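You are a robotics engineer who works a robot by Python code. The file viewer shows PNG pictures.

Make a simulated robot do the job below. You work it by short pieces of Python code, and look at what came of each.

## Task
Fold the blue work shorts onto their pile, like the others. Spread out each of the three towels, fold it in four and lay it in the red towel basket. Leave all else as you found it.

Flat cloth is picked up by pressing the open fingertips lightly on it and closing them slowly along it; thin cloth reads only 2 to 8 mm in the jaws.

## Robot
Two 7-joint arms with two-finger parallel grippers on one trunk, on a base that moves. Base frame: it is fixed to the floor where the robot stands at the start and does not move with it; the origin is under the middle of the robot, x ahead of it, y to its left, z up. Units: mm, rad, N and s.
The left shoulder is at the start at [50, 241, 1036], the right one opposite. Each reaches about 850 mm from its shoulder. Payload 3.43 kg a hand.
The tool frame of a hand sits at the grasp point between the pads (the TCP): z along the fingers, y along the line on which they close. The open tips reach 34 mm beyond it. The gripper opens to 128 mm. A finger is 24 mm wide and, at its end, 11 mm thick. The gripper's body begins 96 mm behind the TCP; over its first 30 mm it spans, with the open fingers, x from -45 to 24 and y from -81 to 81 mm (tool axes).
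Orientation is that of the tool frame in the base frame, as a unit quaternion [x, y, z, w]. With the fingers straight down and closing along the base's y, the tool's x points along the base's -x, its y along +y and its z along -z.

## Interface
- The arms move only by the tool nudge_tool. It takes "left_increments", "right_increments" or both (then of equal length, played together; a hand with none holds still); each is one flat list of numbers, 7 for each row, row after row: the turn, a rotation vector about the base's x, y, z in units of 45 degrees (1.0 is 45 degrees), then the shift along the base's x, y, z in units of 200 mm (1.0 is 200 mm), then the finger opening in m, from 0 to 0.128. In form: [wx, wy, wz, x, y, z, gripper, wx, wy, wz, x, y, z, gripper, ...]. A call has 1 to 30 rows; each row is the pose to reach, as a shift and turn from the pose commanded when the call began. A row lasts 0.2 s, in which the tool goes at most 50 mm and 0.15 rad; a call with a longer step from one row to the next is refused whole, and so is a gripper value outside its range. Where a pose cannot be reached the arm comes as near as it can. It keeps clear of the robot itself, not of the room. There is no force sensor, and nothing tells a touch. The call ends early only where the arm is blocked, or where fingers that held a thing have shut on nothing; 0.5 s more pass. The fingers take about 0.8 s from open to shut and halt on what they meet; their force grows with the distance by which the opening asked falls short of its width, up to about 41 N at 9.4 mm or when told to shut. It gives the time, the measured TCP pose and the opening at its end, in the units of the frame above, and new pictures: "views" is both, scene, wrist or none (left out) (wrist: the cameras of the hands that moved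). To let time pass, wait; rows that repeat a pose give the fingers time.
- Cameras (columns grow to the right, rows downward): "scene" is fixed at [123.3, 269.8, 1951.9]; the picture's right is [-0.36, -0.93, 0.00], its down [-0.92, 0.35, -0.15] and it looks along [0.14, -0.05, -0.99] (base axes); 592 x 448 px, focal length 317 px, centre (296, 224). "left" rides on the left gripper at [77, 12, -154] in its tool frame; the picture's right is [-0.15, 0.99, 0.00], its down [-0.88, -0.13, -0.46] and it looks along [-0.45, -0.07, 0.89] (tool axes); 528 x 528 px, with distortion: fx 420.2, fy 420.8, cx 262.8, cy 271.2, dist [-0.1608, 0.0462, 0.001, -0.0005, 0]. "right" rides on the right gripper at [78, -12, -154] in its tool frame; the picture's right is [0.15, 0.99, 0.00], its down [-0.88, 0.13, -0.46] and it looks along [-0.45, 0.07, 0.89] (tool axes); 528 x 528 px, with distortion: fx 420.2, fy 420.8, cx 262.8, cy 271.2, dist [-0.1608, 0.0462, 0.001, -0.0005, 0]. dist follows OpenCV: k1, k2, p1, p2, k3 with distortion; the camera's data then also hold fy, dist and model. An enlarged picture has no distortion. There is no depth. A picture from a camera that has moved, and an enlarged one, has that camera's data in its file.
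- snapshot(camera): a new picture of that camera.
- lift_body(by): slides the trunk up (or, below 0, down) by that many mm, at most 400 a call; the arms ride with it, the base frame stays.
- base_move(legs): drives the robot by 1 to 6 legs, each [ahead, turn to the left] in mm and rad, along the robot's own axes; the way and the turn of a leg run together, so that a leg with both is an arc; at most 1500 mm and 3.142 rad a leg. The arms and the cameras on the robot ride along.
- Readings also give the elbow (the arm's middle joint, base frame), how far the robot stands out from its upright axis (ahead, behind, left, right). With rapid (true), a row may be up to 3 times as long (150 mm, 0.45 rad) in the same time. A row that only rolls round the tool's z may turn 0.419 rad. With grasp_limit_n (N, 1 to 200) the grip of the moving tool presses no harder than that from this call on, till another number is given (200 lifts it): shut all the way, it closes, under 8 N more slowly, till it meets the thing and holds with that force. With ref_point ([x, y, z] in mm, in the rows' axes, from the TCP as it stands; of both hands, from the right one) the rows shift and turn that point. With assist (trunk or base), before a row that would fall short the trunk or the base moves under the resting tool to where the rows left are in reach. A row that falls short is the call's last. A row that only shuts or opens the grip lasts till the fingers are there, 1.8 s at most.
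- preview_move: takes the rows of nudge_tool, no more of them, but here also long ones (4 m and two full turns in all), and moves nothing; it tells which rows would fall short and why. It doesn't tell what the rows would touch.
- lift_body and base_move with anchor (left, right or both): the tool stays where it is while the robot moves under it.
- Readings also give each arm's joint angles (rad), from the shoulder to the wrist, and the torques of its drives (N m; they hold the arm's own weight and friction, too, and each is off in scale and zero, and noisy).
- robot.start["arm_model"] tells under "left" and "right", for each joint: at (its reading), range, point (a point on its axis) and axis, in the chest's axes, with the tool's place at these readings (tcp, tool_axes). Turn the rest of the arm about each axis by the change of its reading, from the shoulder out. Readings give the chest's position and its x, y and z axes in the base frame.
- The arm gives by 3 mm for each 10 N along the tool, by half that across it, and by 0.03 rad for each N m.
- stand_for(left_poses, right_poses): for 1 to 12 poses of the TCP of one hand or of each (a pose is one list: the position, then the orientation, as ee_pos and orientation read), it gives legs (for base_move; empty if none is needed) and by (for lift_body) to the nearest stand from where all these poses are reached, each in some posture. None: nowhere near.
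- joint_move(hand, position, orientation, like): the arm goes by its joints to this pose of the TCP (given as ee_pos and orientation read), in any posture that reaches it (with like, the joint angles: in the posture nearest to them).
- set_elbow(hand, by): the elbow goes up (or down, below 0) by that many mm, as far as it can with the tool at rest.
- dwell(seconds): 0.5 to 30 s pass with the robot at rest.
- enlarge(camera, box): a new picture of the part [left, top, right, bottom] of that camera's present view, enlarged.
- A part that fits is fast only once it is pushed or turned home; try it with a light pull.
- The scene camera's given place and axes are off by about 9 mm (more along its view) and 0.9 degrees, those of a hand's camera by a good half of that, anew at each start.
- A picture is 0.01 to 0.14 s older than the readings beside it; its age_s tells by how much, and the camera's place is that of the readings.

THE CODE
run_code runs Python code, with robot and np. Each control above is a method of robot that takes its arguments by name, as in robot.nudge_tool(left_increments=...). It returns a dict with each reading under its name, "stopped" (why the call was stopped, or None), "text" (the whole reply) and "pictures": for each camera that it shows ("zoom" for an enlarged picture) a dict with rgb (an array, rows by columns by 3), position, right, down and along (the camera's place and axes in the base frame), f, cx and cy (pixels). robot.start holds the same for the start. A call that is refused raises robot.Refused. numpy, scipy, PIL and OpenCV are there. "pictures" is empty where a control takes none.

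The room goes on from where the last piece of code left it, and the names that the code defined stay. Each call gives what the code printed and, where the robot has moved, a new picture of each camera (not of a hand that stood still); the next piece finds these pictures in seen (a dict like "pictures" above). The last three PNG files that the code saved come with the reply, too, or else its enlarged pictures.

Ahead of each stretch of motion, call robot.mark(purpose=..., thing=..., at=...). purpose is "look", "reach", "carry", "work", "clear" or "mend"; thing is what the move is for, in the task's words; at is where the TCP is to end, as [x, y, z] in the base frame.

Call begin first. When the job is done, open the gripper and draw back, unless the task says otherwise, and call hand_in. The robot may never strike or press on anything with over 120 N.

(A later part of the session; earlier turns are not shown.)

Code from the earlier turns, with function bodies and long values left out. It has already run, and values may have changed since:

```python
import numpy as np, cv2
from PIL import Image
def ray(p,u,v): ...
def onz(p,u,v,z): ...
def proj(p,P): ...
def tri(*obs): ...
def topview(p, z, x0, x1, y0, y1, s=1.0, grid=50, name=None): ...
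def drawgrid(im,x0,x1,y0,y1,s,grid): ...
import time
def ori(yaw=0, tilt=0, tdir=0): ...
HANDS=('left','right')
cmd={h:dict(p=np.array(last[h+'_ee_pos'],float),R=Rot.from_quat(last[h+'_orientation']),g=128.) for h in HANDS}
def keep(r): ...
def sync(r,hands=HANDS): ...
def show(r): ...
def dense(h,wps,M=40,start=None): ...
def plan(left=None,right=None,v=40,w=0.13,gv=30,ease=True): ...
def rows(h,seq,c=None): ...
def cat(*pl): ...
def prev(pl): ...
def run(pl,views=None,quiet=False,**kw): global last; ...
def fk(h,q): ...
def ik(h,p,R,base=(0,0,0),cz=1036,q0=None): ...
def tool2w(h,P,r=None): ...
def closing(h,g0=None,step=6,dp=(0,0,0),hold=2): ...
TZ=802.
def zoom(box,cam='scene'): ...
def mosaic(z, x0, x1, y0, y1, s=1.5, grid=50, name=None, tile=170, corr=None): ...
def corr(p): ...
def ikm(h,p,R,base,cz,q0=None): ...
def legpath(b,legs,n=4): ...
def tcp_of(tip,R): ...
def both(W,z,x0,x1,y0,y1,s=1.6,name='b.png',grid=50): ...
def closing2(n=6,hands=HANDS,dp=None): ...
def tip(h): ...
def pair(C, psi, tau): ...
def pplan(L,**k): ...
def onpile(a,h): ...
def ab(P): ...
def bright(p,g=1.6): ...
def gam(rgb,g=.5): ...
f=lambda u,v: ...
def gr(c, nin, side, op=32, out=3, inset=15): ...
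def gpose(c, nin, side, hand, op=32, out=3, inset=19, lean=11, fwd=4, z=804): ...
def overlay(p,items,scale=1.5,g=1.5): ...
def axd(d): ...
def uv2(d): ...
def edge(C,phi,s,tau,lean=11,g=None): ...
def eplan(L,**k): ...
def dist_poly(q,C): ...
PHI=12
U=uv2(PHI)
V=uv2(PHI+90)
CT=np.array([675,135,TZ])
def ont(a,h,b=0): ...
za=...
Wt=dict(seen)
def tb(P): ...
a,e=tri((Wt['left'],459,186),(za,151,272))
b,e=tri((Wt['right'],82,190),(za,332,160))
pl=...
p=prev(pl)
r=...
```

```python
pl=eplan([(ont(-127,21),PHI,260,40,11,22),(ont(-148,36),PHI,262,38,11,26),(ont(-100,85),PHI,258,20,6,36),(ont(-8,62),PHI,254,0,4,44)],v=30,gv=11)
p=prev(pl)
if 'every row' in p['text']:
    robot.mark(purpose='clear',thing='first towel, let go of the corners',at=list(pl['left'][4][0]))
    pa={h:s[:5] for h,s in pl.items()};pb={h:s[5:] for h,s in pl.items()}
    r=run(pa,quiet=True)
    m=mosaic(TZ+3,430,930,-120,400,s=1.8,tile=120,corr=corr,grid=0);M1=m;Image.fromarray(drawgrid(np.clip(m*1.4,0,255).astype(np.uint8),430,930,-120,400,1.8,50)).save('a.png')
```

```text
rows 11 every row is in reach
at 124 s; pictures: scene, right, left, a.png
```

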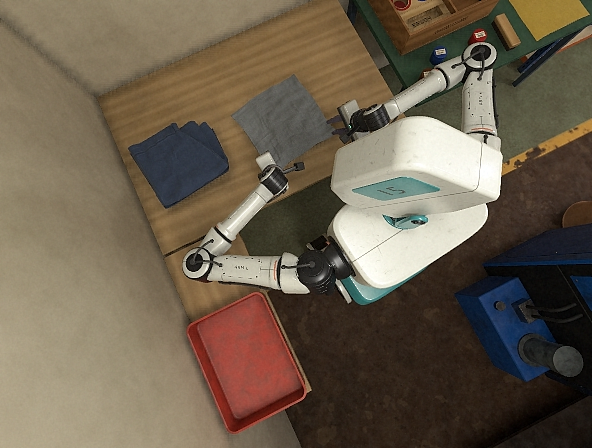

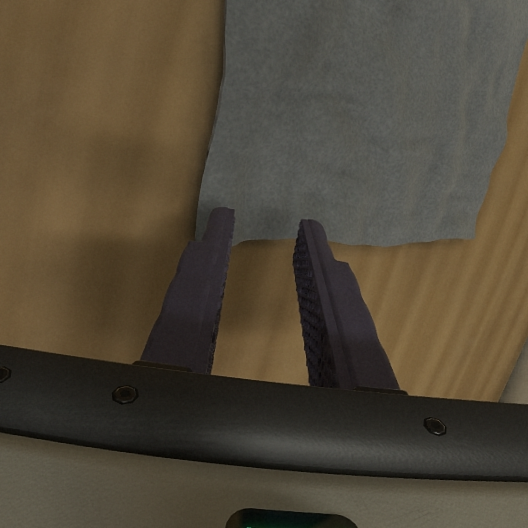

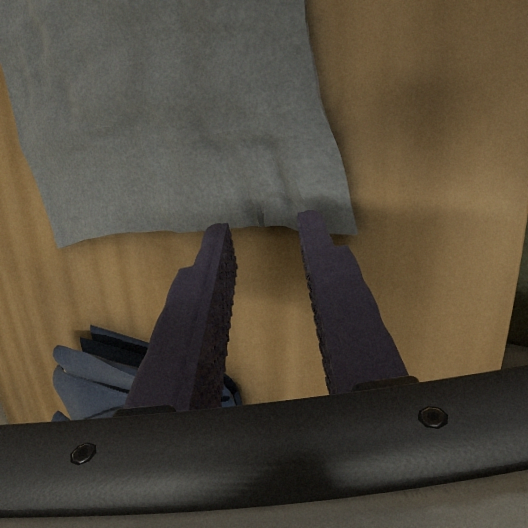

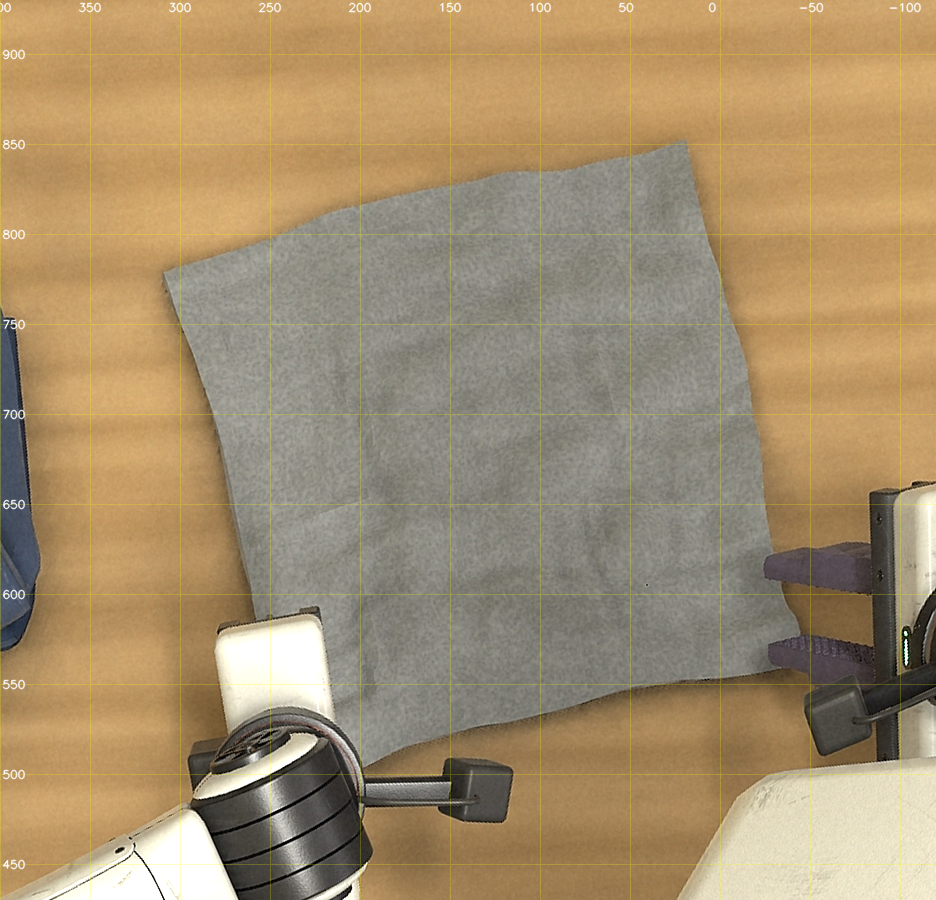

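```python
Wt=dict(seen)
FL=onz(Wt['left'],60,248,805);NLc=onz(Wt['left'],358,234,805);FR=onz(Wt['right'],473,238,805)
print(FL,NLc,FR)
FL=np.array([779,309.5,805]);FR=np.array([852,19.5,805]);NR=np.array([560,-50,805.])
ML=(FL+NLc)/2;MR=(FR+NR)/2;print(ML,MR,np.linalg.norm(FL-NLc),np.linalg.norm(FR-NR),np.linalg.norm(ML-MR))
```

```text
[780.9 315.1 805. ] [488.5 243.6 805. ] [849.3  22.6 805. ]
[633.7 276.6 805. ] [706.  -15.2 805. ] 297.8945709057973 300.15704222956356 300.63702269085576
at 124 s; pictures: none, as the robot has not moved
```

```python
PH=14;C1=np.array([670,126,TZ])
pl=eplan([(C1+[-25,-5,62],PH,250,8,5,42),(C1+[0,0,20],PH,248,0,3,42),(C1+[0,0,0.5],PH,248,0,3,42)],v=28)
p=prev(pl)
if 'every row' in p['text']:
    robot.mark(purpose='reach',thing='first towel, ends of its middle line',at=list(pl['left'][-1][0]))
    r=run(pl,views='wrist')
```

```text
rows 8 every row is in reach
t 126.5 stopped None
  left [640.2 247.6 838.5] err [ 0.6 -0.4  2. ] rot 0.007 grip 42.2 q [1.3, 0.39, -1.39, 1.13, -1.79, 1.5, -0.82] elb [368.0, 389.0, 1090.0]
  right [699.8   4.1 838.5] err [-0.6  0.1  2. ] rot 0.008 grip 42.2 q [1.45, 0.26, -1.67, 1.01, -1.57, 1.36, -0.87] elb [516.0, -238.0, 1126.0]
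at 126 s; pictures: scene, right, left
```

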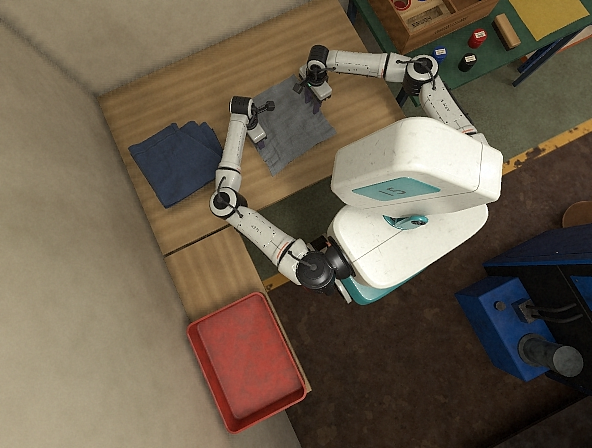

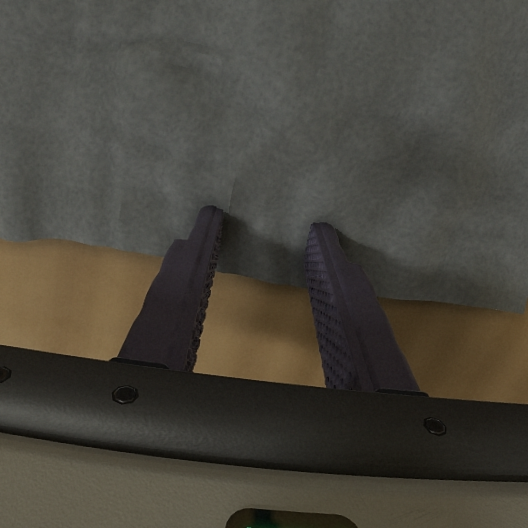

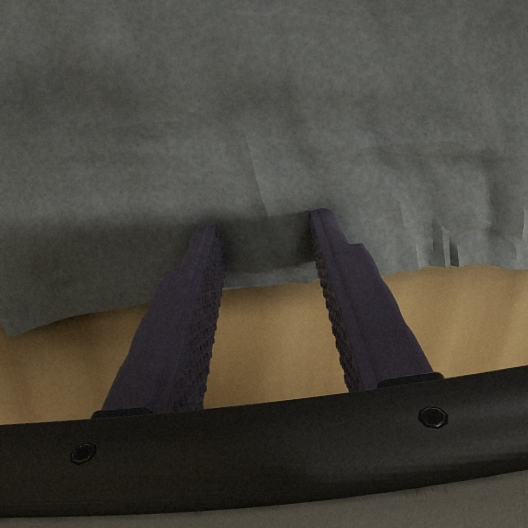

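```python
r=run(closing2(3))
U=uv2(PH);V=uv2(PH+90);CT=C1.copy()
pl=eplan([(ont(8,80),PH,249,4,3),(ont(50,160),PH,250,20,3),(ont(100,165),PH,250,32,3)],v=28)
p=prev(pl)
if 'every row' in p['text']:
    robot.mark(purpose='work',thing='first towel, fold in half',at=list(pl['left'][-1][0]))
    r=run(pl,views='both')
    za=corr(zoom([210,20,370,140]));Image.fromarray(bright(za)).save('a.png')
```

```text
t 132.9 stopped None
  left [639.6 247.6 838.8] err [ 0.  -0.4  2.3] rot 0.006 grip 5.9 q [1.3, 0.41, -1.39, 1.15, -1.79, 1.49, -0.81] elb [366.0, 392.0, 1090.0]
  right [700.4   4.2 838.7] err [-0.   0.2  2.2] rot 0.004 grip 6.3 q [1.45, 0.26, -1.66, 1.0, -1.56, 1.36, -0.87] elb [516.0, -238.0, 1126.0]
rows 9 every row is in reach
t 136.0 stopped None
  left [719.  269.3 995. ] err [ 0.1  0.4 -0.8] rot 0.005 grip 4.0 q [1.49, 0.52, -1.35, 1.43, -2.08, 1.36, -0.64] elb [354.0, 424.0, 1147.0]
  right [780.   22.9 995.9] err [-0.2  0.1  0.1] rot 0.005 grip 5.9 q [1.7, 0.4, -1.68, 1.32, -1.85, 1.16, -0.62] elb [514.0, -280.0, 1201.0]
at 136 s; pictures: scene, right, left, a.png
```

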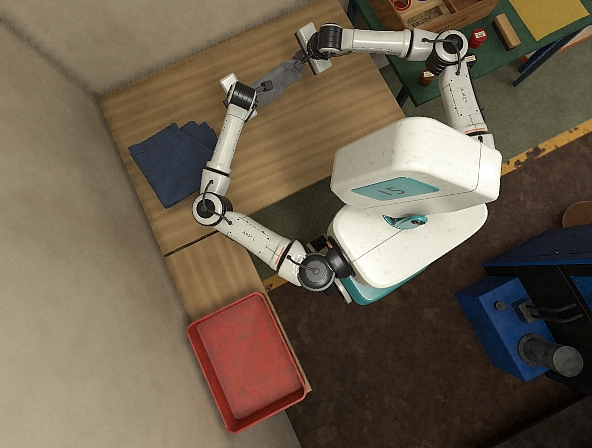

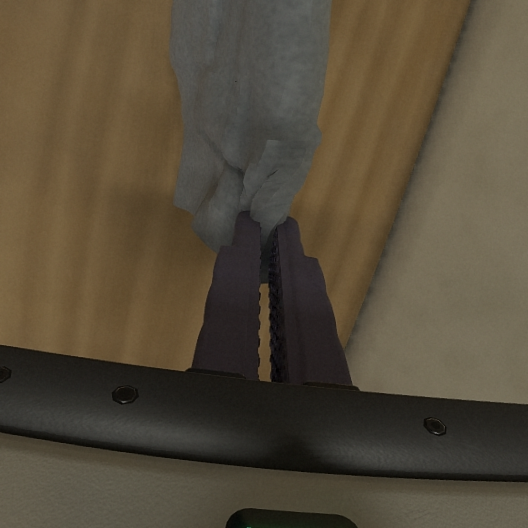

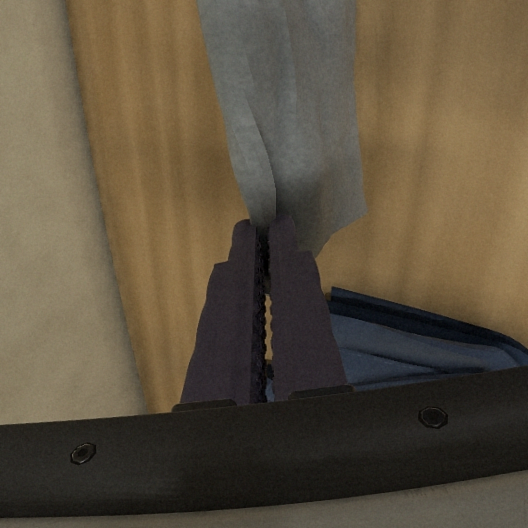

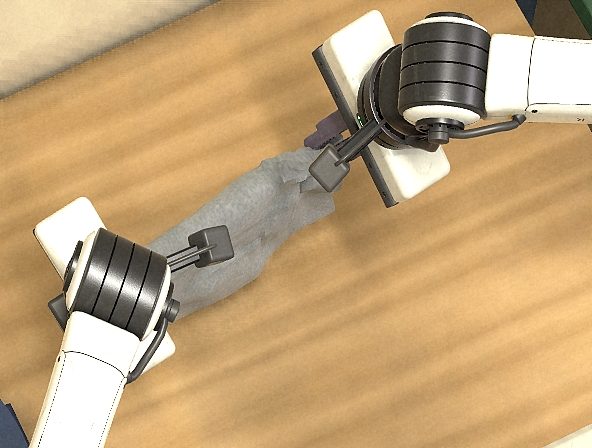

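```python
Wt=dict(seen)
a=bright(zoom([150,90,350,290],'right'),1.8);b=bright(zoom([180,90,380,290],'left'),1.6);c=cv2.resize(bright(zoom([265,48,315,92]),1.5),(698,528))
Image.fromarray(np.hstack([a,b,c])).save('a.png')
P,e=tri((Wt['right'],174,205),(za,334,209));print(tb(P),e,tb(tip('right')))
for z in (830,860): print(tb(onz(Wt['left'],366,213,z)))
```

```text
[  86.  -132.9   81.5] [0.2, 0.2] [ 100. -125.  165.]
[ 97.7 156.6  28. ]
[ 86.5 146.4  58. ]
at 137 s; pictures: a.png
```

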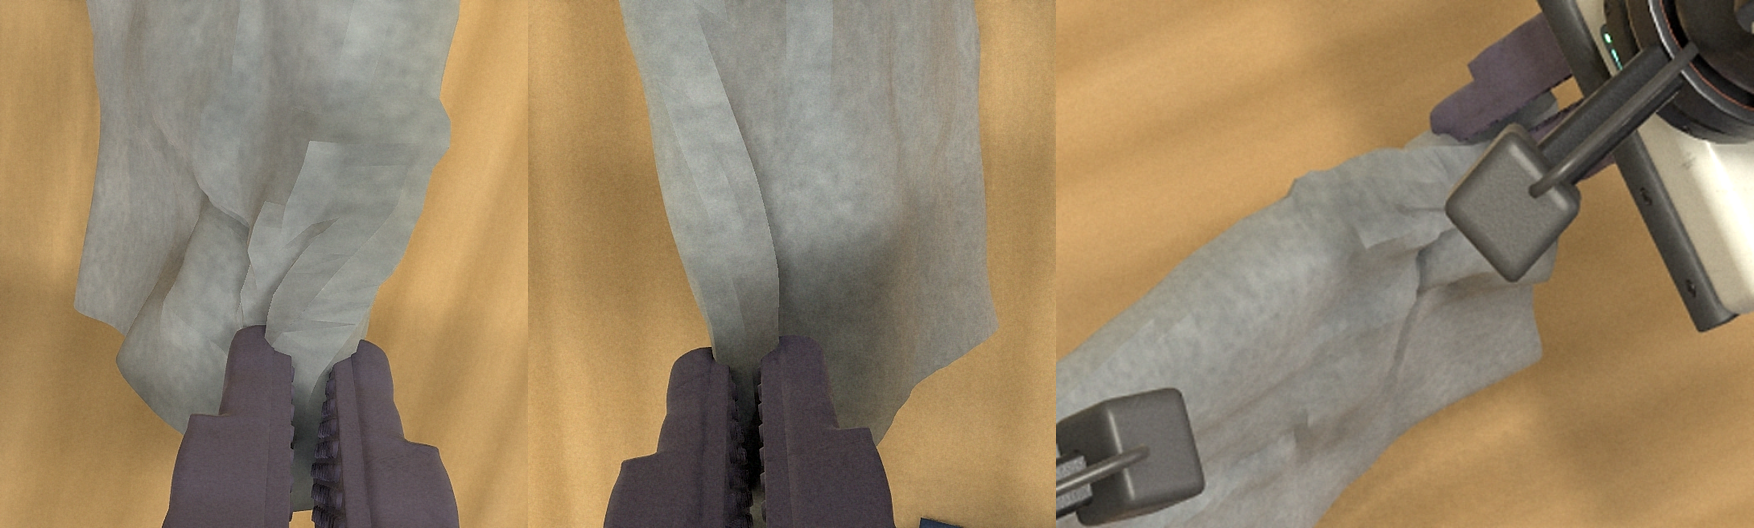

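```python
ims=[]
for i in range(3):
    time.sleep(0.7)
    rr=robot.snapshot(camera='right');ims.append(bright(rr['pictures']['right'],1.8)[:400]);print(rr.get('t'))
Image.fromarray(np.hstack(ims)).save('a.png')
Image.fromarray(bright(zoom([245,45,325,110]),1.5)).save('b.png')
```

```text
None
None
None
at 137 s; pictures: a.png, b.png
```

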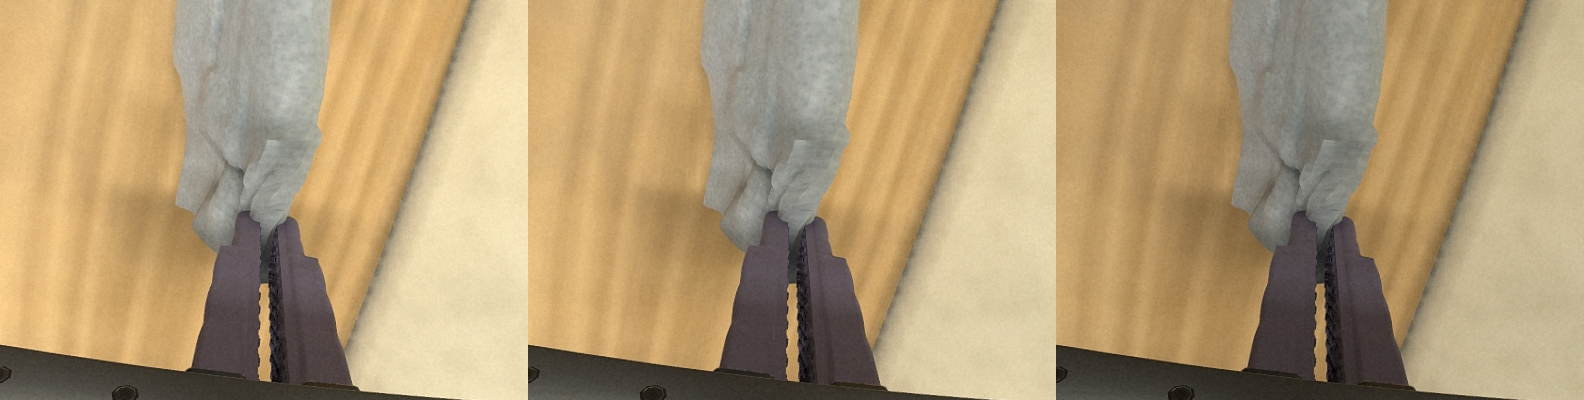

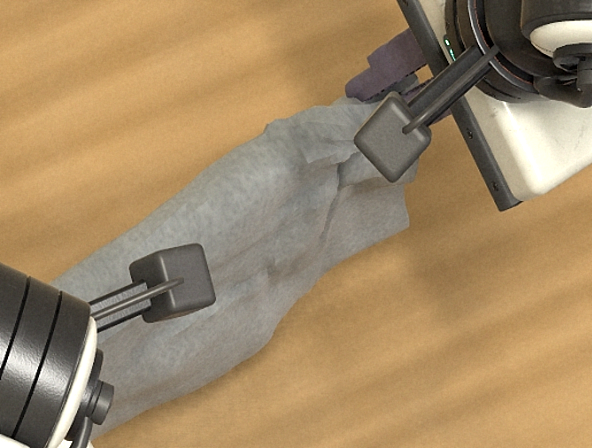

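```python
pl=eplan([(ont(105,128),PH,250,34,3),(ont(70,90),PH,250,36,3),(ont(20,68),PH,250,38,3),(ont(-50,38),PH,250,40,3),(ont(-100,19),PH,250,40,3)],v=26)
p=prev(pl)
if 'every row' in p['text']:
    r=run(pl,views='both')
    def look(x0=430,x1=930,y0=-120,y1=400,s=1.8,z=TZ+3,name='a.png',tile=120):
        m=mosaic(z,x0,x1,y0,y1,s=s,tile=tile,corr=corr,grid=0);Image.fromarray(drawgrid(np.clip(m*1.4,0,255).astype(np.uint8),x0,x1,y0,y1,s,50)).save(name);return m
    look(460,800,-100,330,s=2.4,tile=90)
```

```text
rows 12 every row is in reach
t 140.3 stopped None
  left [521.6 219.8 846.6] err [ 0.5  0.3 -0.4] rot 0.008 grip 4.0 q [1.09, 0.79, -1.59, 2.25, -2.76, 1.44, 0.01] elb [270.0, 476.0, 1057.0]
  right [582.1 -27.  846.8] err [-0.4 -0.5 -0.2] rot 0.005 grip 5.9 q [1.4, 0.66, -1.91, 2.19, -2.67, 1.31, 0.18] elb [491.0, -359.0, 1116.0]
at 140 s; pictures: scene, right, left, a.png
```

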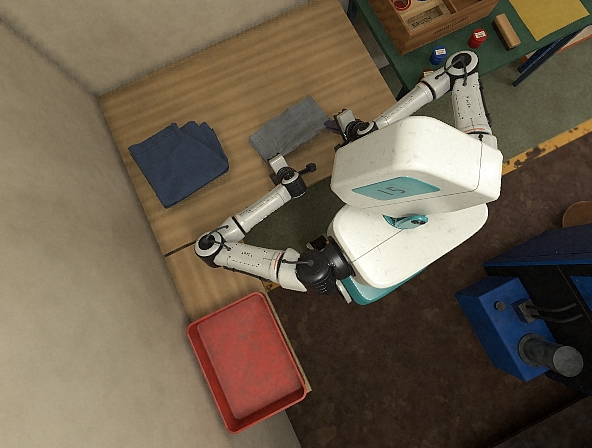

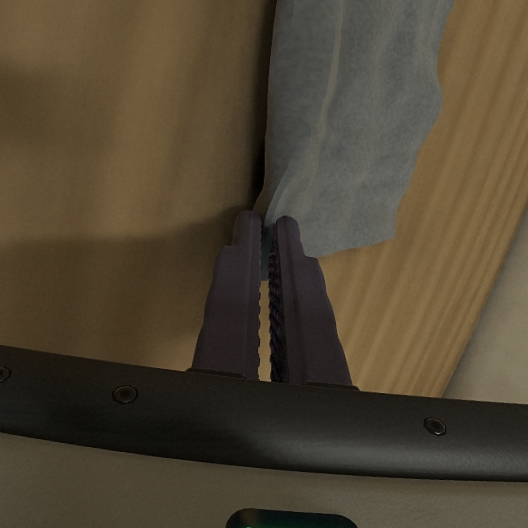

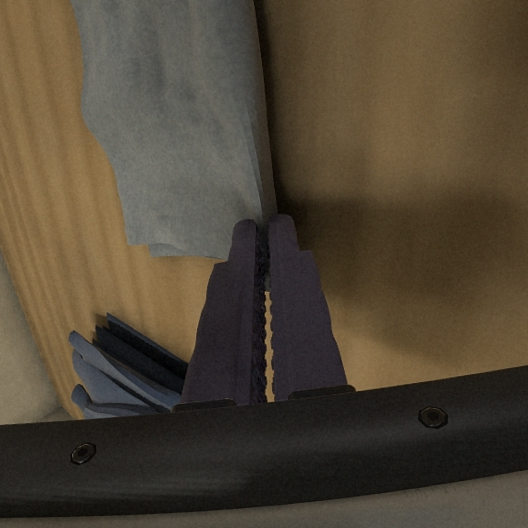

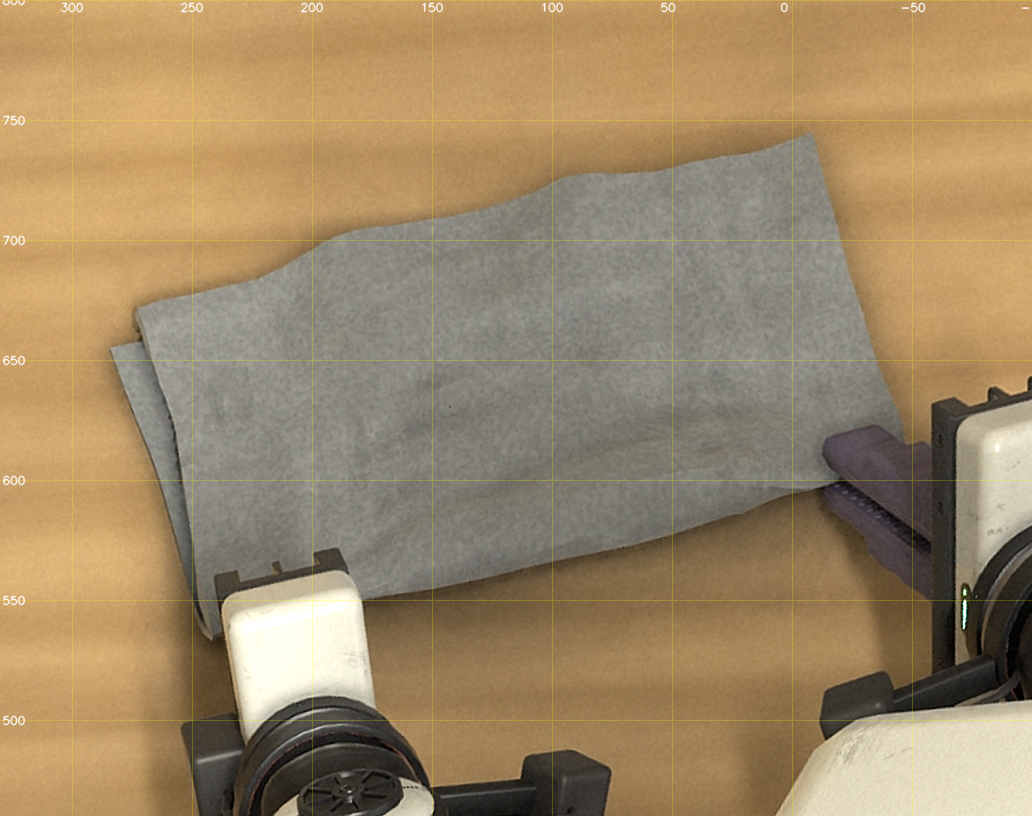

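```python
q1=edge(ont(-102,21),PH,250,40,3,24);q2=edge(ont(-126,38),PH,250,38,3,28)
RLm=ori(150,8,14);RRp=ori(-76,15,60)
pl=plan(left=[q1['left'],q2['left'],(tcp_of(ont(-120,110,105),RLm),RLm,44)],right=[q1['right'],q2['right'],(tcp_of(ont(-95,110,-215),RRp),RRp,44)],v=30,gv=11)
p=prev(pl)
if 'every row' in p['text']:
    robot.mark(purpose='clear',thing='first towel, let go of the fold',at=list(pl['left'][-1][0]))
    r=run(pl,views='both');look(460,800,-100,330,s=2.4,tile=90)
```

```text
rows 12 every row is in reach
t 143.4 stopped None
  left [524.  197.8 946.1] err [0.4 0.1 0.4] rot 0.006 grip 43.6 q [1.35, 0.58, -1.25, 1.91, -1.82, 1.77, 0.52] elb [337.0, 439.0, 1111.0]
  right [ 624.9 -113.4  944.6] err [-0.5 -0.2 -0.2] rot 0.003 grip 44.6 q [1.69, 0.93, -1.7, 1.87, -1.53, 1.26, -0.67] elb [452.0, -430.0, 1186.0]
at 143 s; pictures: scene, right, left, a.png
```

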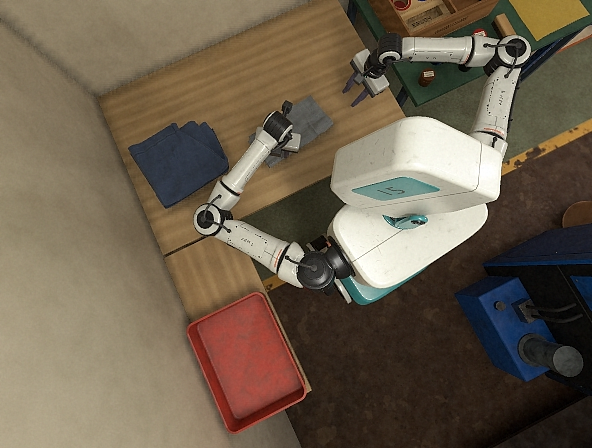

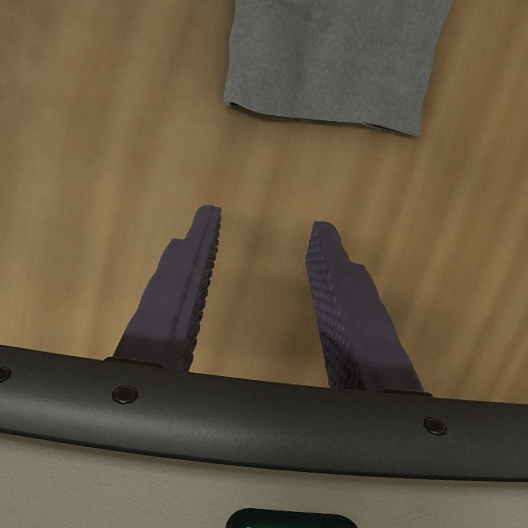

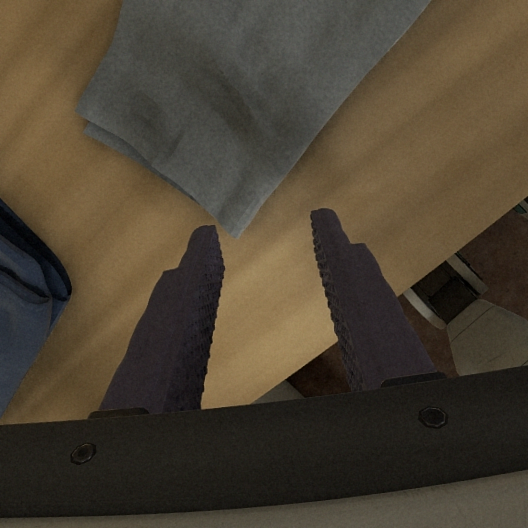

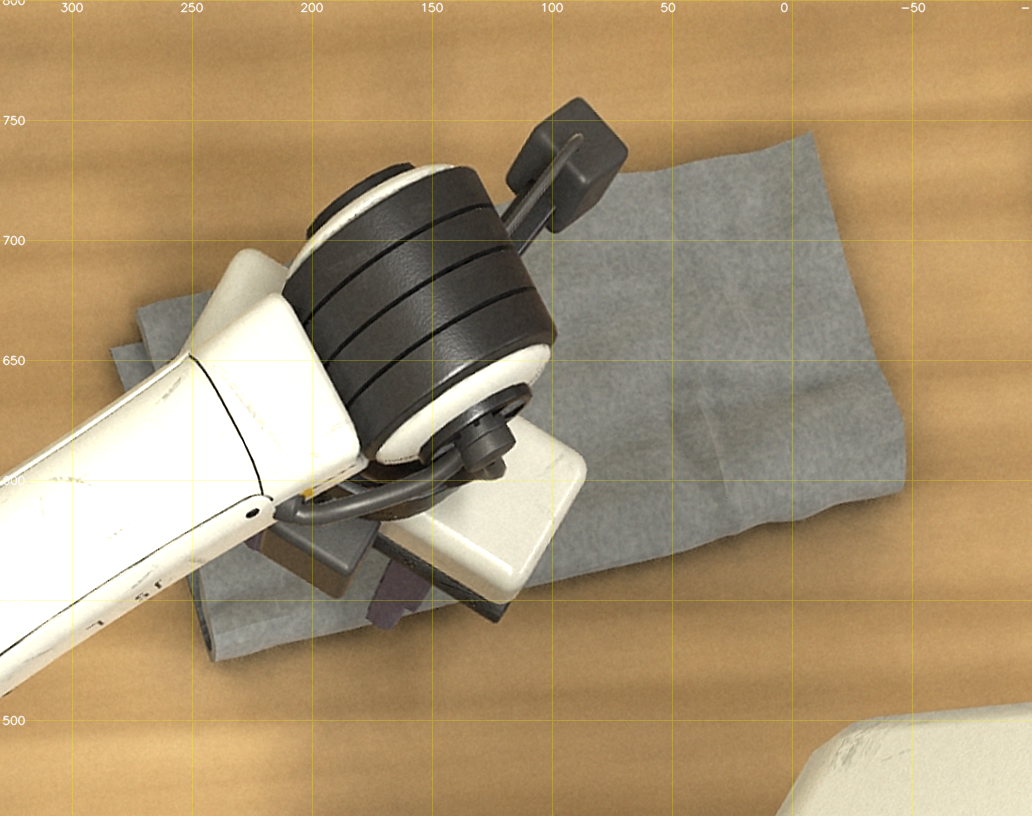

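```python
print('bottom corner',onz(seen['right'],393,132,804),'top',onz(seen['right'],420,135,807))
RP=ori(193.5);P2=np.array([630,116.5,TZ])
pl=plan(left=[(tcp_of(P2+[-10,4,55],ori(186,2,14)),ori(186,2,14),44),(tcp_of(P2+[0,0,18],RP),RP,44),(tcp_of(P2+[0,0,1.5],RP),RP,44)],v=28)
p=prev(pl)
if 'every row' in p['text']:
    robot.mark(purpose='reach',thing='first towel, middle of the folded strip',at=list(pl['left'][-1][0]))
    r=run(pl,views='wrist')
```

```text
bottom corner [724.1 -11.  804. ] top [745.1  -4.3 807. ]
rows 9 every row is in reach
t 145.7 stopped None
  left [630.2 116.8 840.9] err [0.2 0.3 3.4] rot 0.004 grip 43.6 q [1.25, 0.11, -1.32, 1.1, -1.95, 1.61, 0.98] elb [397.0, 307.0, 1072.0]
  right [ 624.6 -112.9  944.9] err [-0.8  0.3  0.1] rot 0.002 grip 44.6 q [1.69, 0.93, -1.7, 1.87, -1.54, 1.26, -0.67] elb [453.0, -430.0, 1186.0]
at 146 s; pictures: scene, left
```

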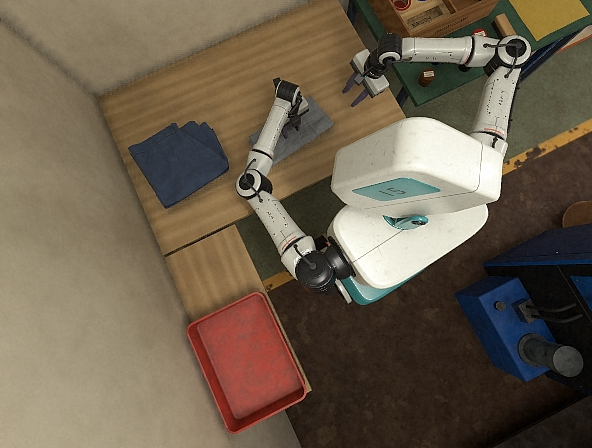

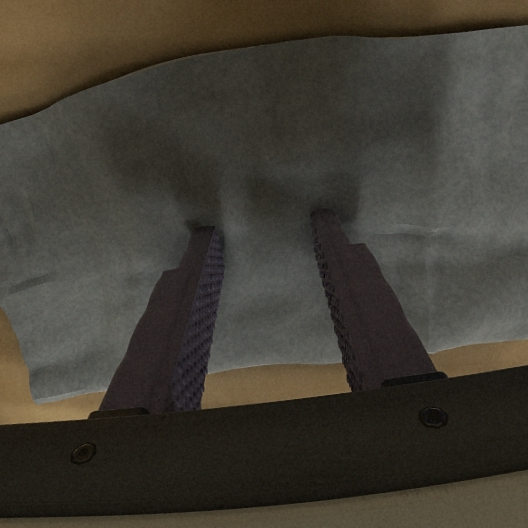

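```python
r=run(closing2(3,hands=('left',),dp={'left':[0,0,1.5]}))
robot.mark(purpose='work',thing='first towel, second fold',at=[615,135,1020])
pl=plan(left=[(cmd['left']['p']+[0,0,90],None,None),(cmd['left']['p']+[-15,18,185],ori(197),None)],v=26)
r=run(pl,views='both')
Image.fromarray(bright(zoom([235,65,345,165]),1.5)).save('a.png')
```

```text
t 151.8 stopped None
  left [630.5 116.7 841.7] err [0.5 0.2 2.7] rot 0.006 grip 7.6 q [1.25, 0.11, -1.32, 1.11, -1.95, 1.61, 0.98] elb [397.0, 308.0, 1072.0]
  right [ 625.2 -113.4  945. ] err [-0.2 -0.2  0.2] rot 0.002 grip 44.6 q [1.69, 0.93, -1.7, 1.87, -1.54, 1.26, -0.67] elb [453.0, -430.0, 1186.0]
t 154.1 stopped None
  left [ 615.3  135.2 1023.8] err [ 0.3  0.7 -0.2] rot 0.005 grip 5.9 q [1.64, 0.2, -1.36, 1.22, -1.58, 1.8, 1.12] elb [402.0, 335.0, 1192.0]
  right [ 625.7 -113.3  944.6] err [ 0.3 -0.1 -0.2] rot 0.002 grip 44.6 q [1.68, 0.93, -1.69, 1.87, -1.54, 1.26, -0.67] elb [453.0, -430.0, 1186.0]
at 154 s; pictures: scene, left, a.png
```

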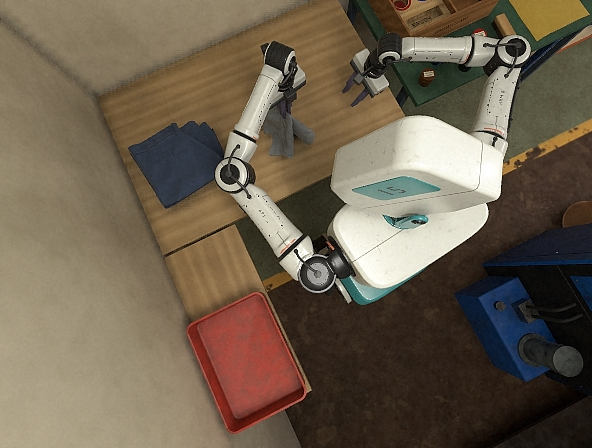

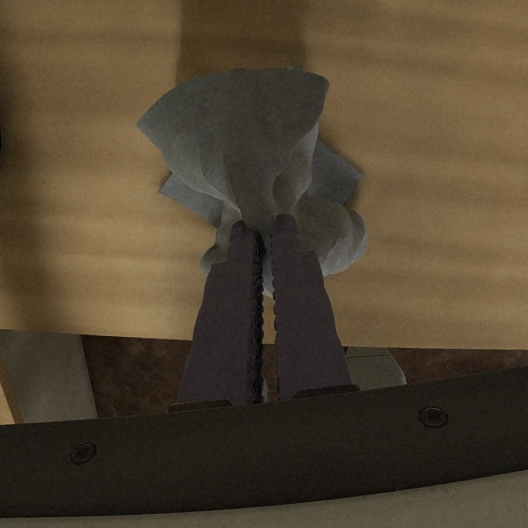

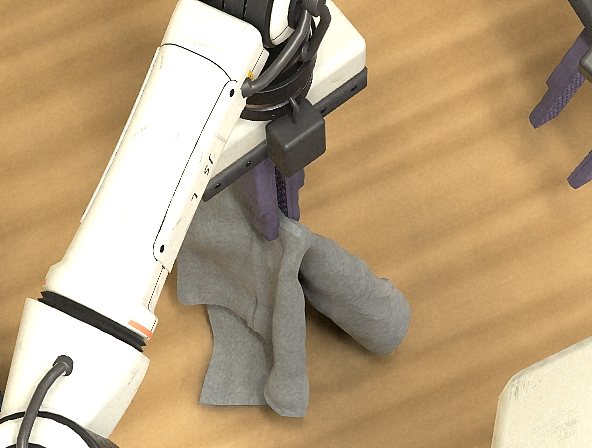

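```python
Ra=ori(194,8,14);Rb=ori(194,20,14)
pl=plan(left=[(tcp_of([665,146,TZ+160],Ra),Ra,None),(tcp_of([722,160,TZ+90],Rb),Rb,None),(tcp_of([755,168,TZ+22],Rb),Rb,None),(tcp_of([755,168,TZ+24],Rb),Rb,60),(tcp_of([670,275,TZ+150],ori(140,12,14)),ori(140,12,14),40)],v=28,gv=20)
p=prev(pl)
if 'every row' in p['text']:
    robot.mark(purpose='mend',thing='first towel, lay it down again',at=[745,165,856])
    r=run(pl,views='both');look(430,900,-80,380,s=2.2,tile=100)
```

```text
rows 21 every row is in reach
t 160.9 stopped None
  left [663.1 273.7 985.1] err [-0.   0.4 -0.2] rot 0.006 grip 40.9 q [1.62, 0.5, -1.5, 1.31, -1.71, 1.54, -0.1] elb [359.0, 417.0, 1183.0]
  right [ 625.6 -113.3  944.7] err [ 0.2 -0.1 -0.1] rot 0.002 grip 44.6 q [1.68, 0.93, -1.69, 1.87, -1.54, 1.26, -0.67] elb [453.0, -430.0, 1186.0]
at 161 s; pictures: scene, left, a.png
```

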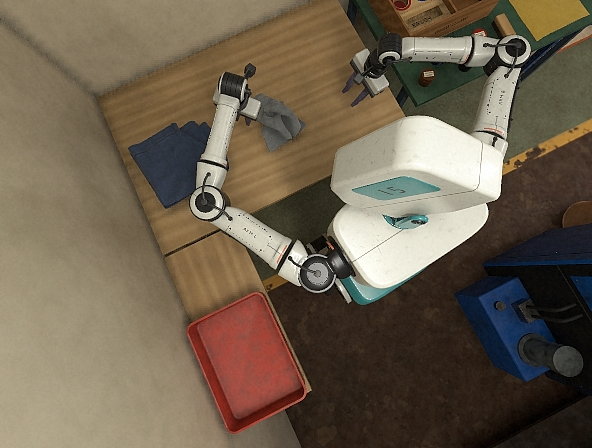

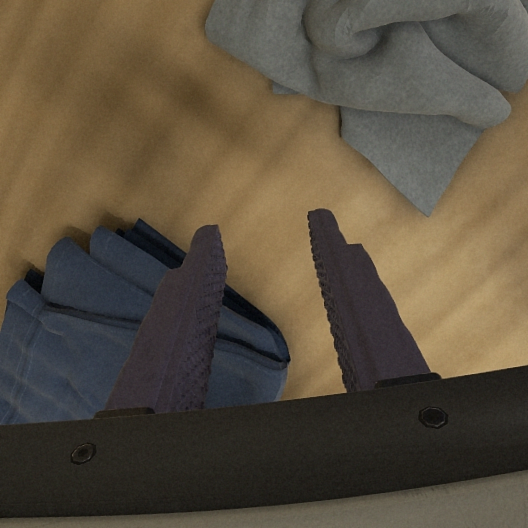

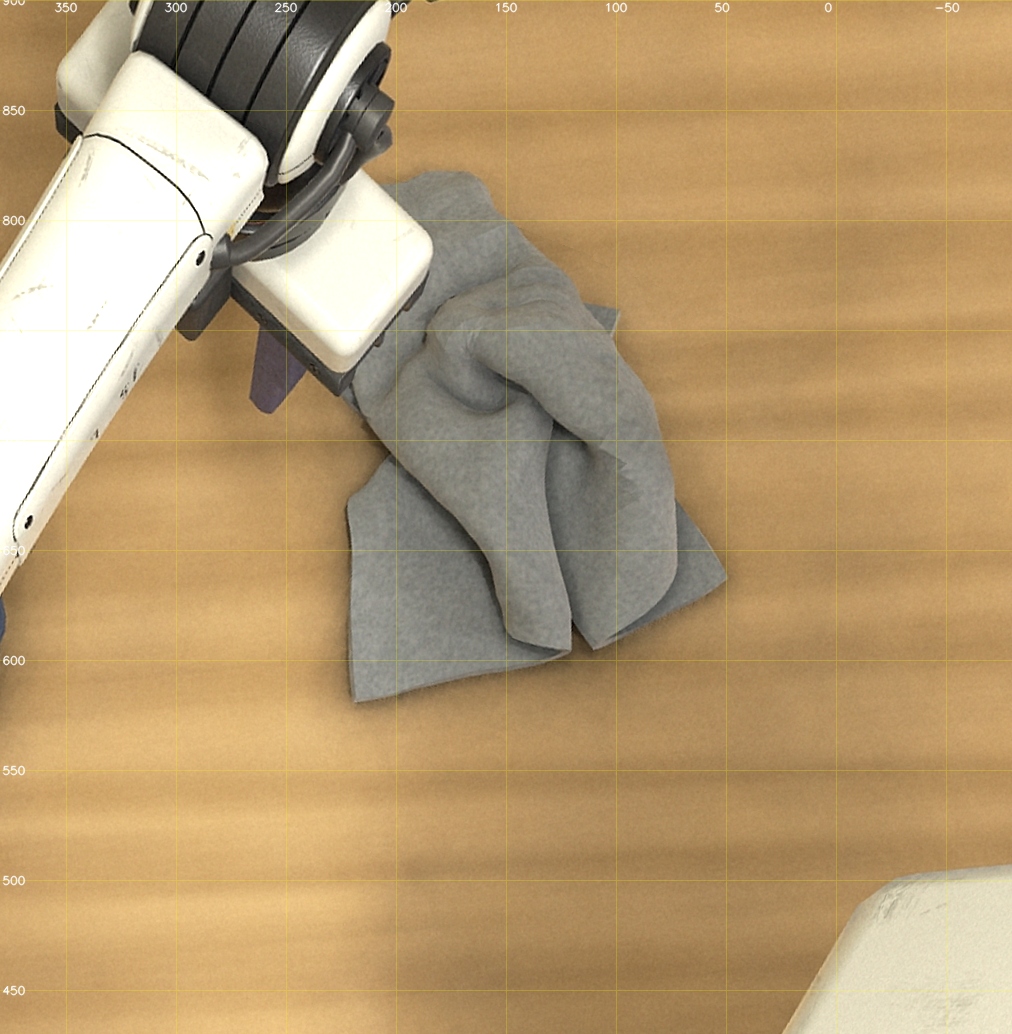

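```python
look(570,720,25,185,s=6.5,tile=45,name='a.png')
Image.fromarray(bright(zoom([380,0,528,148],'left'),1.6)).save('b.png')
```

```text
at 161 s; pictures: a.png, b.png
```

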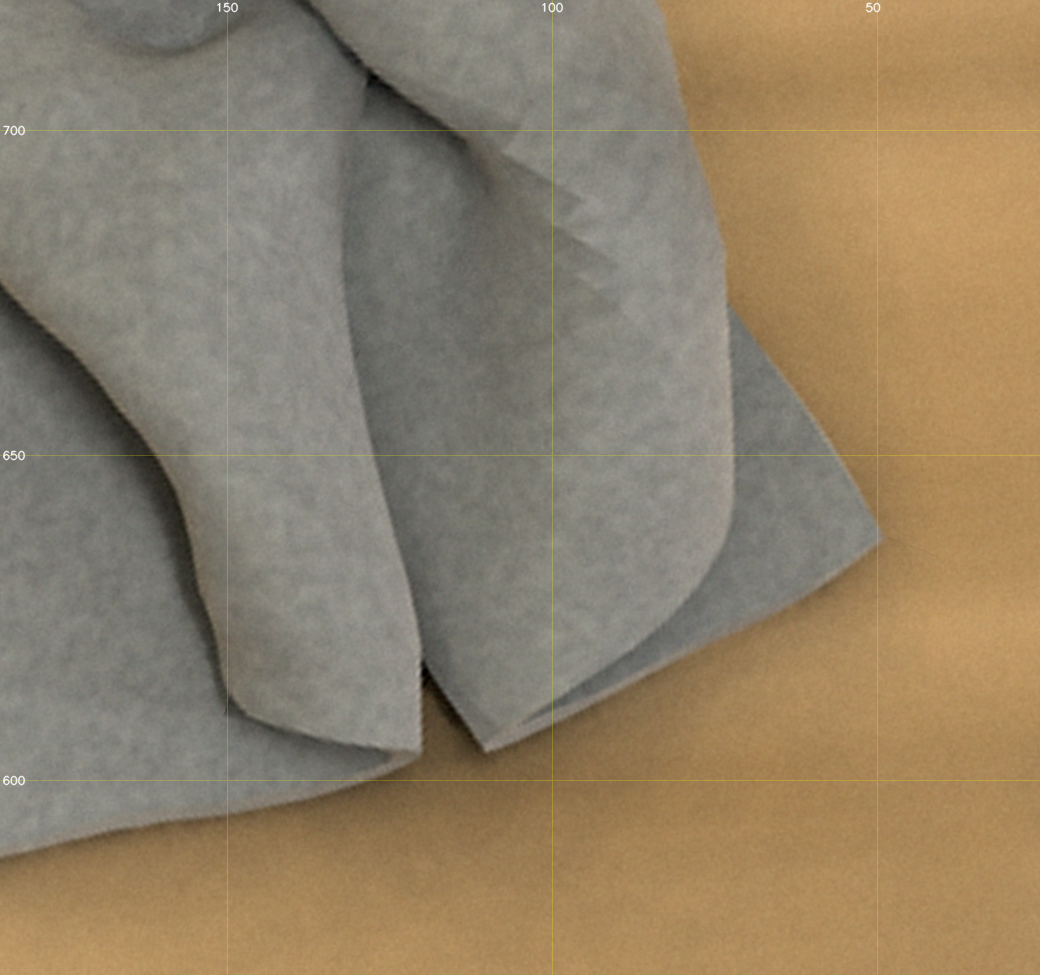

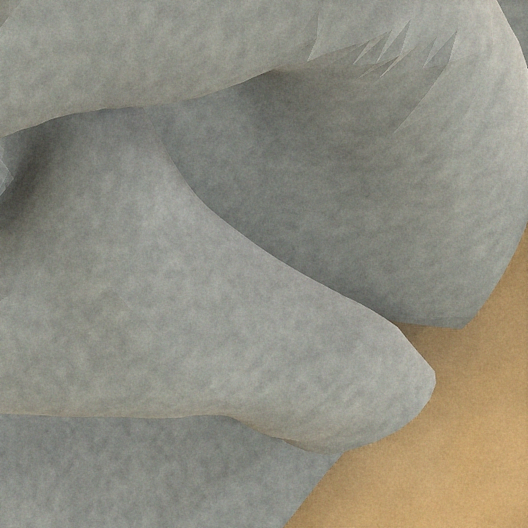

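```python
tL,RL=gpose((582,219),12,-78,'left',inset=22,lean=15,z=803.5)
tR,RR=gpose((637,49),29,118,'right',op=28,inset=15,lean=4,z=802.3)
sR=uv2(118)
pl=plan(left=[(tcp_of(tL+[0,0,55],RL),RL,32)],right=[(tcp_of(tR-sR*24+[0,0,45],RR),RR,28)],v=35)
p=prev(pl)
if 'every row' in p['text']:
    robot.mark(purpose='mend',thing='first towel, take two corners again',at=list(tcp_of(tL,RL)))
    r=run(pl,views='wrist')
    Image.fromarray(np.hstack([overlay(r['pictures'][h],[(tL,RL,32),(tR,RR,28)]) for h in HANDS])).save('a.png')
```

```text
rows 7 every row is in reach
t 162.9 stopped None
  left [595.4 209.1 890.9] err [ 0.2  0.8 -0.4] rot 0.004 grip 32.0 q [1.39, 0.63, -1.47, 1.56, -1.61, 1.32, -0.67] elb [329.0, 448.0, 1123.0]
  right [649.5  42.7 881. ] err [-0.4 -0.5 -0.1] rot 0.004 grip 29.0 q [1.55, 0.3, -1.71, 1.31, -1.54, 1.32, -0.87] elb [519.0, -250.0, 1159.0]
at 163 s; pictures: scene, right, left, a.png
```

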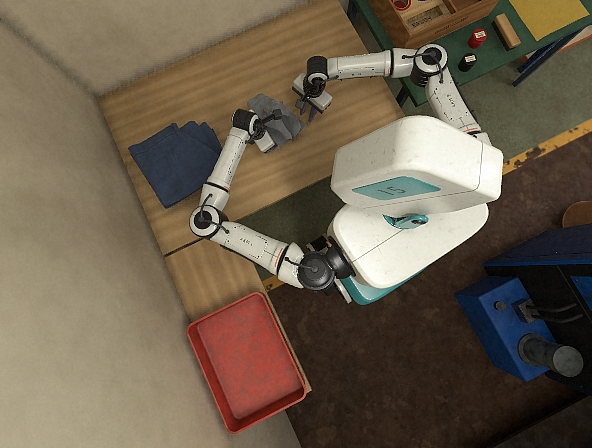

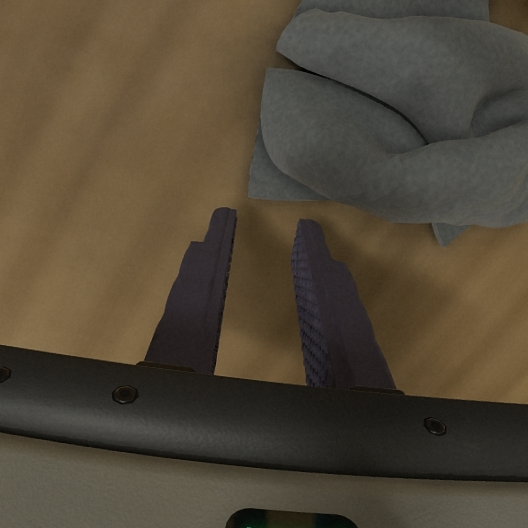

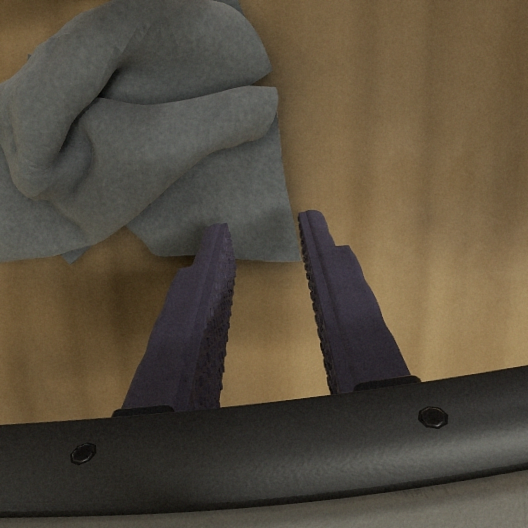

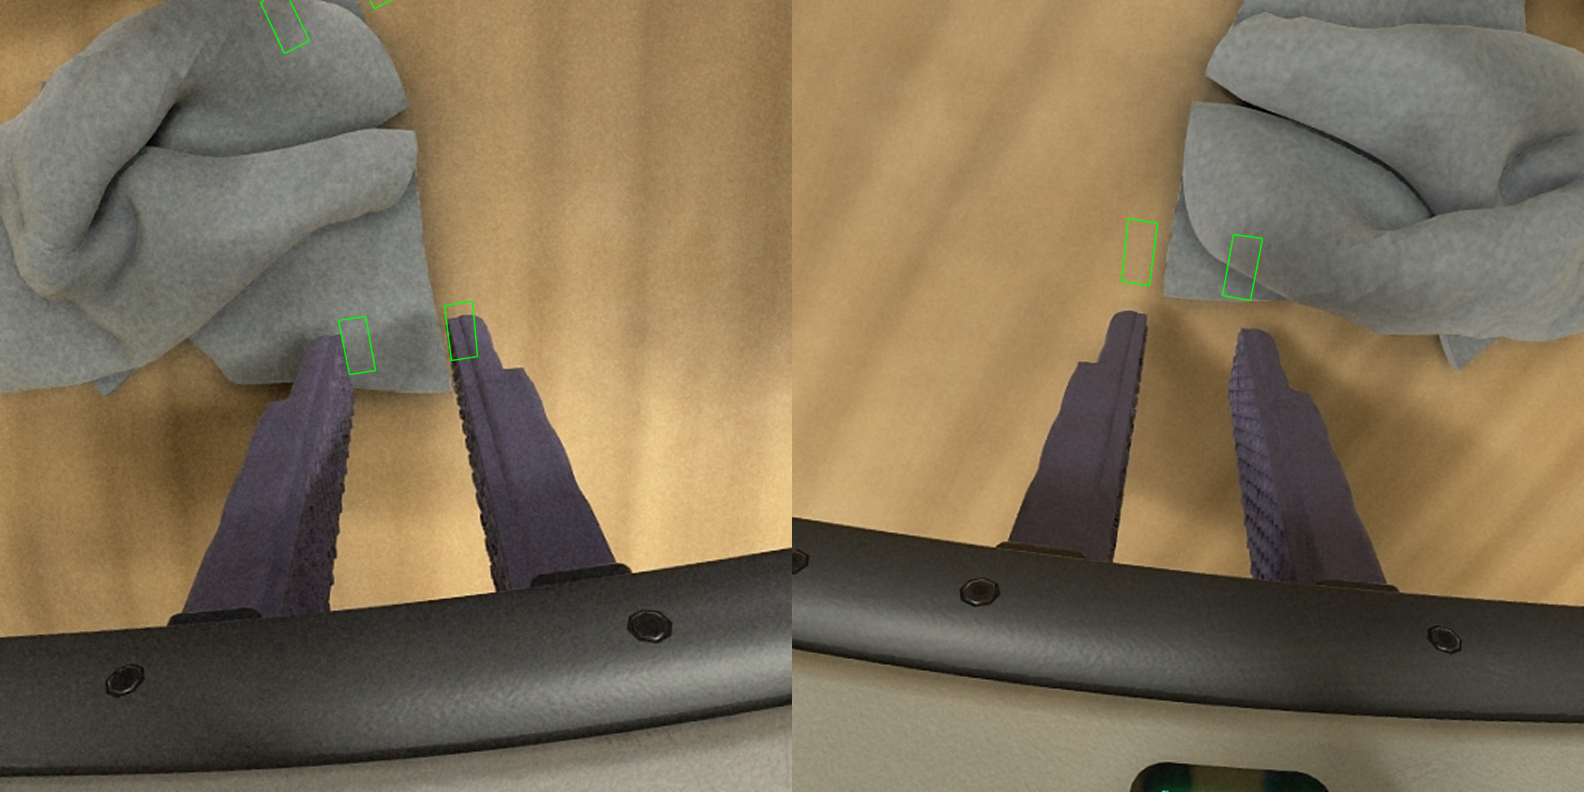

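```python
tR=tR+uv2(29)*1.0
pl=plan(left=[(tcp_of(tL+[0,0,25],RL),RL,32),(tcp_of(tL+[0,0,10],RL),RL,32),(tcp_of(tL,RL),RL,32)],
        right=[(tcp_of(tR-sR*24+[0,0,7],RR),RR,28),(tcp_of(tR+[0,0,6],RR),RR,28),(tcp_of(tR,RR),RR,28)],v=12)
r=run(pl,views='wrist')
```

```text
t 164.9 stopped None
  left [595.7 209.1 837.9] err [0.5 0.8 1.6] rot 0.004 grip 32.0 q [1.3, 0.61, -1.51, 1.51, -1.68, 1.22, -0.7] elb [328.0, 443.0, 1101.0]
  right [639.   65.4 837.2] err [-0.5  0.6  1.1] rot 0.007 grip 29.0 q [1.48, 0.23, -1.76, 1.25, -1.59, 1.24, -0.84] elb [517.1, -227.0, 1140.0]
at 165 s; pictures: scene, right, left
```

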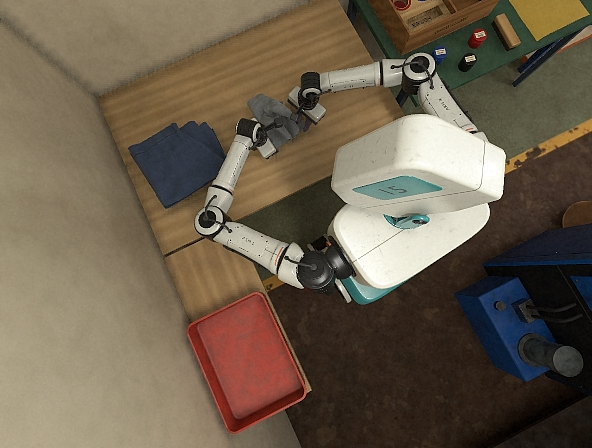

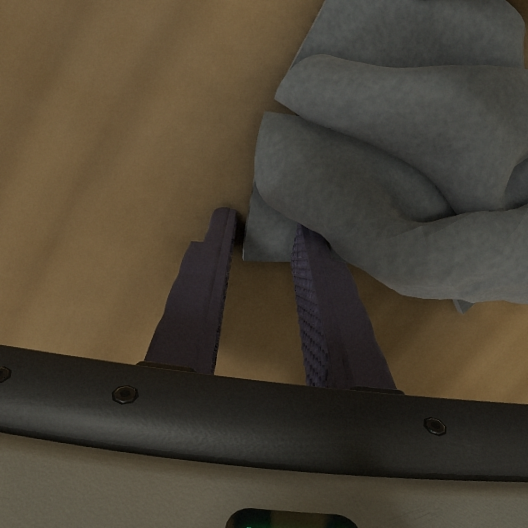

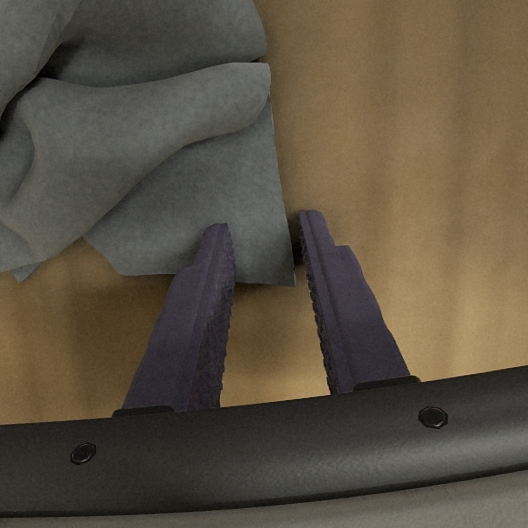

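```python
r=run(closing2(2,dp={'left':[0,0,-.3],'right':[0,0,-1]}))
PHI=12;U=uv2(PHI);V=uv2(PHI+90);CT=np.array([675,135,TZ])
pl=eplan([(ont(-62,75,5),16,185,8,12)],v=24)
robot.mark(purpose='mend',thing='first towel, lift by two corners and spread again',at=list(pl['left'][-1][0]))
r=run(pl,views='wrist')
```

```text
t 175.7 stopped None
  left [596.6 208.9 838.9] err [1.4 0.6 2.9] rot 0.003 grip 7.9 q [1.3, 0.61, -1.51, 1.51, -1.68, 1.22, -0.7] elb [328.0, 443.0, 1101.0]
  right [639.8  65.  837.4] err [0.3 0.2 2.3] rot 0.005 grip 2.6 q [1.48, 0.23, -1.76, 1.24, -1.59, 1.24, -0.85] elb [517.0, -227.0, 1139.0]
t 177.7 stopped None
  left [581.5 221.3 909.7] err [ 0.1 -0.1 -0.2] rot 0.002 grip 3.6 q [1.42, 0.69, -1.48, 1.71, -1.71, 1.34, -0.5] elb [316.0, 463.0, 1136.0]
  right [636.4  30.3 910.3] err [0.1 0.3 0.4] rot 0.006 grip 2.6 q [1.57, 0.48, -1.67, 1.54, -1.56, 1.22, -0.6] elb [512.0, -304.0, 1170.0]
at 178 s; pictures: scene, right, left
```

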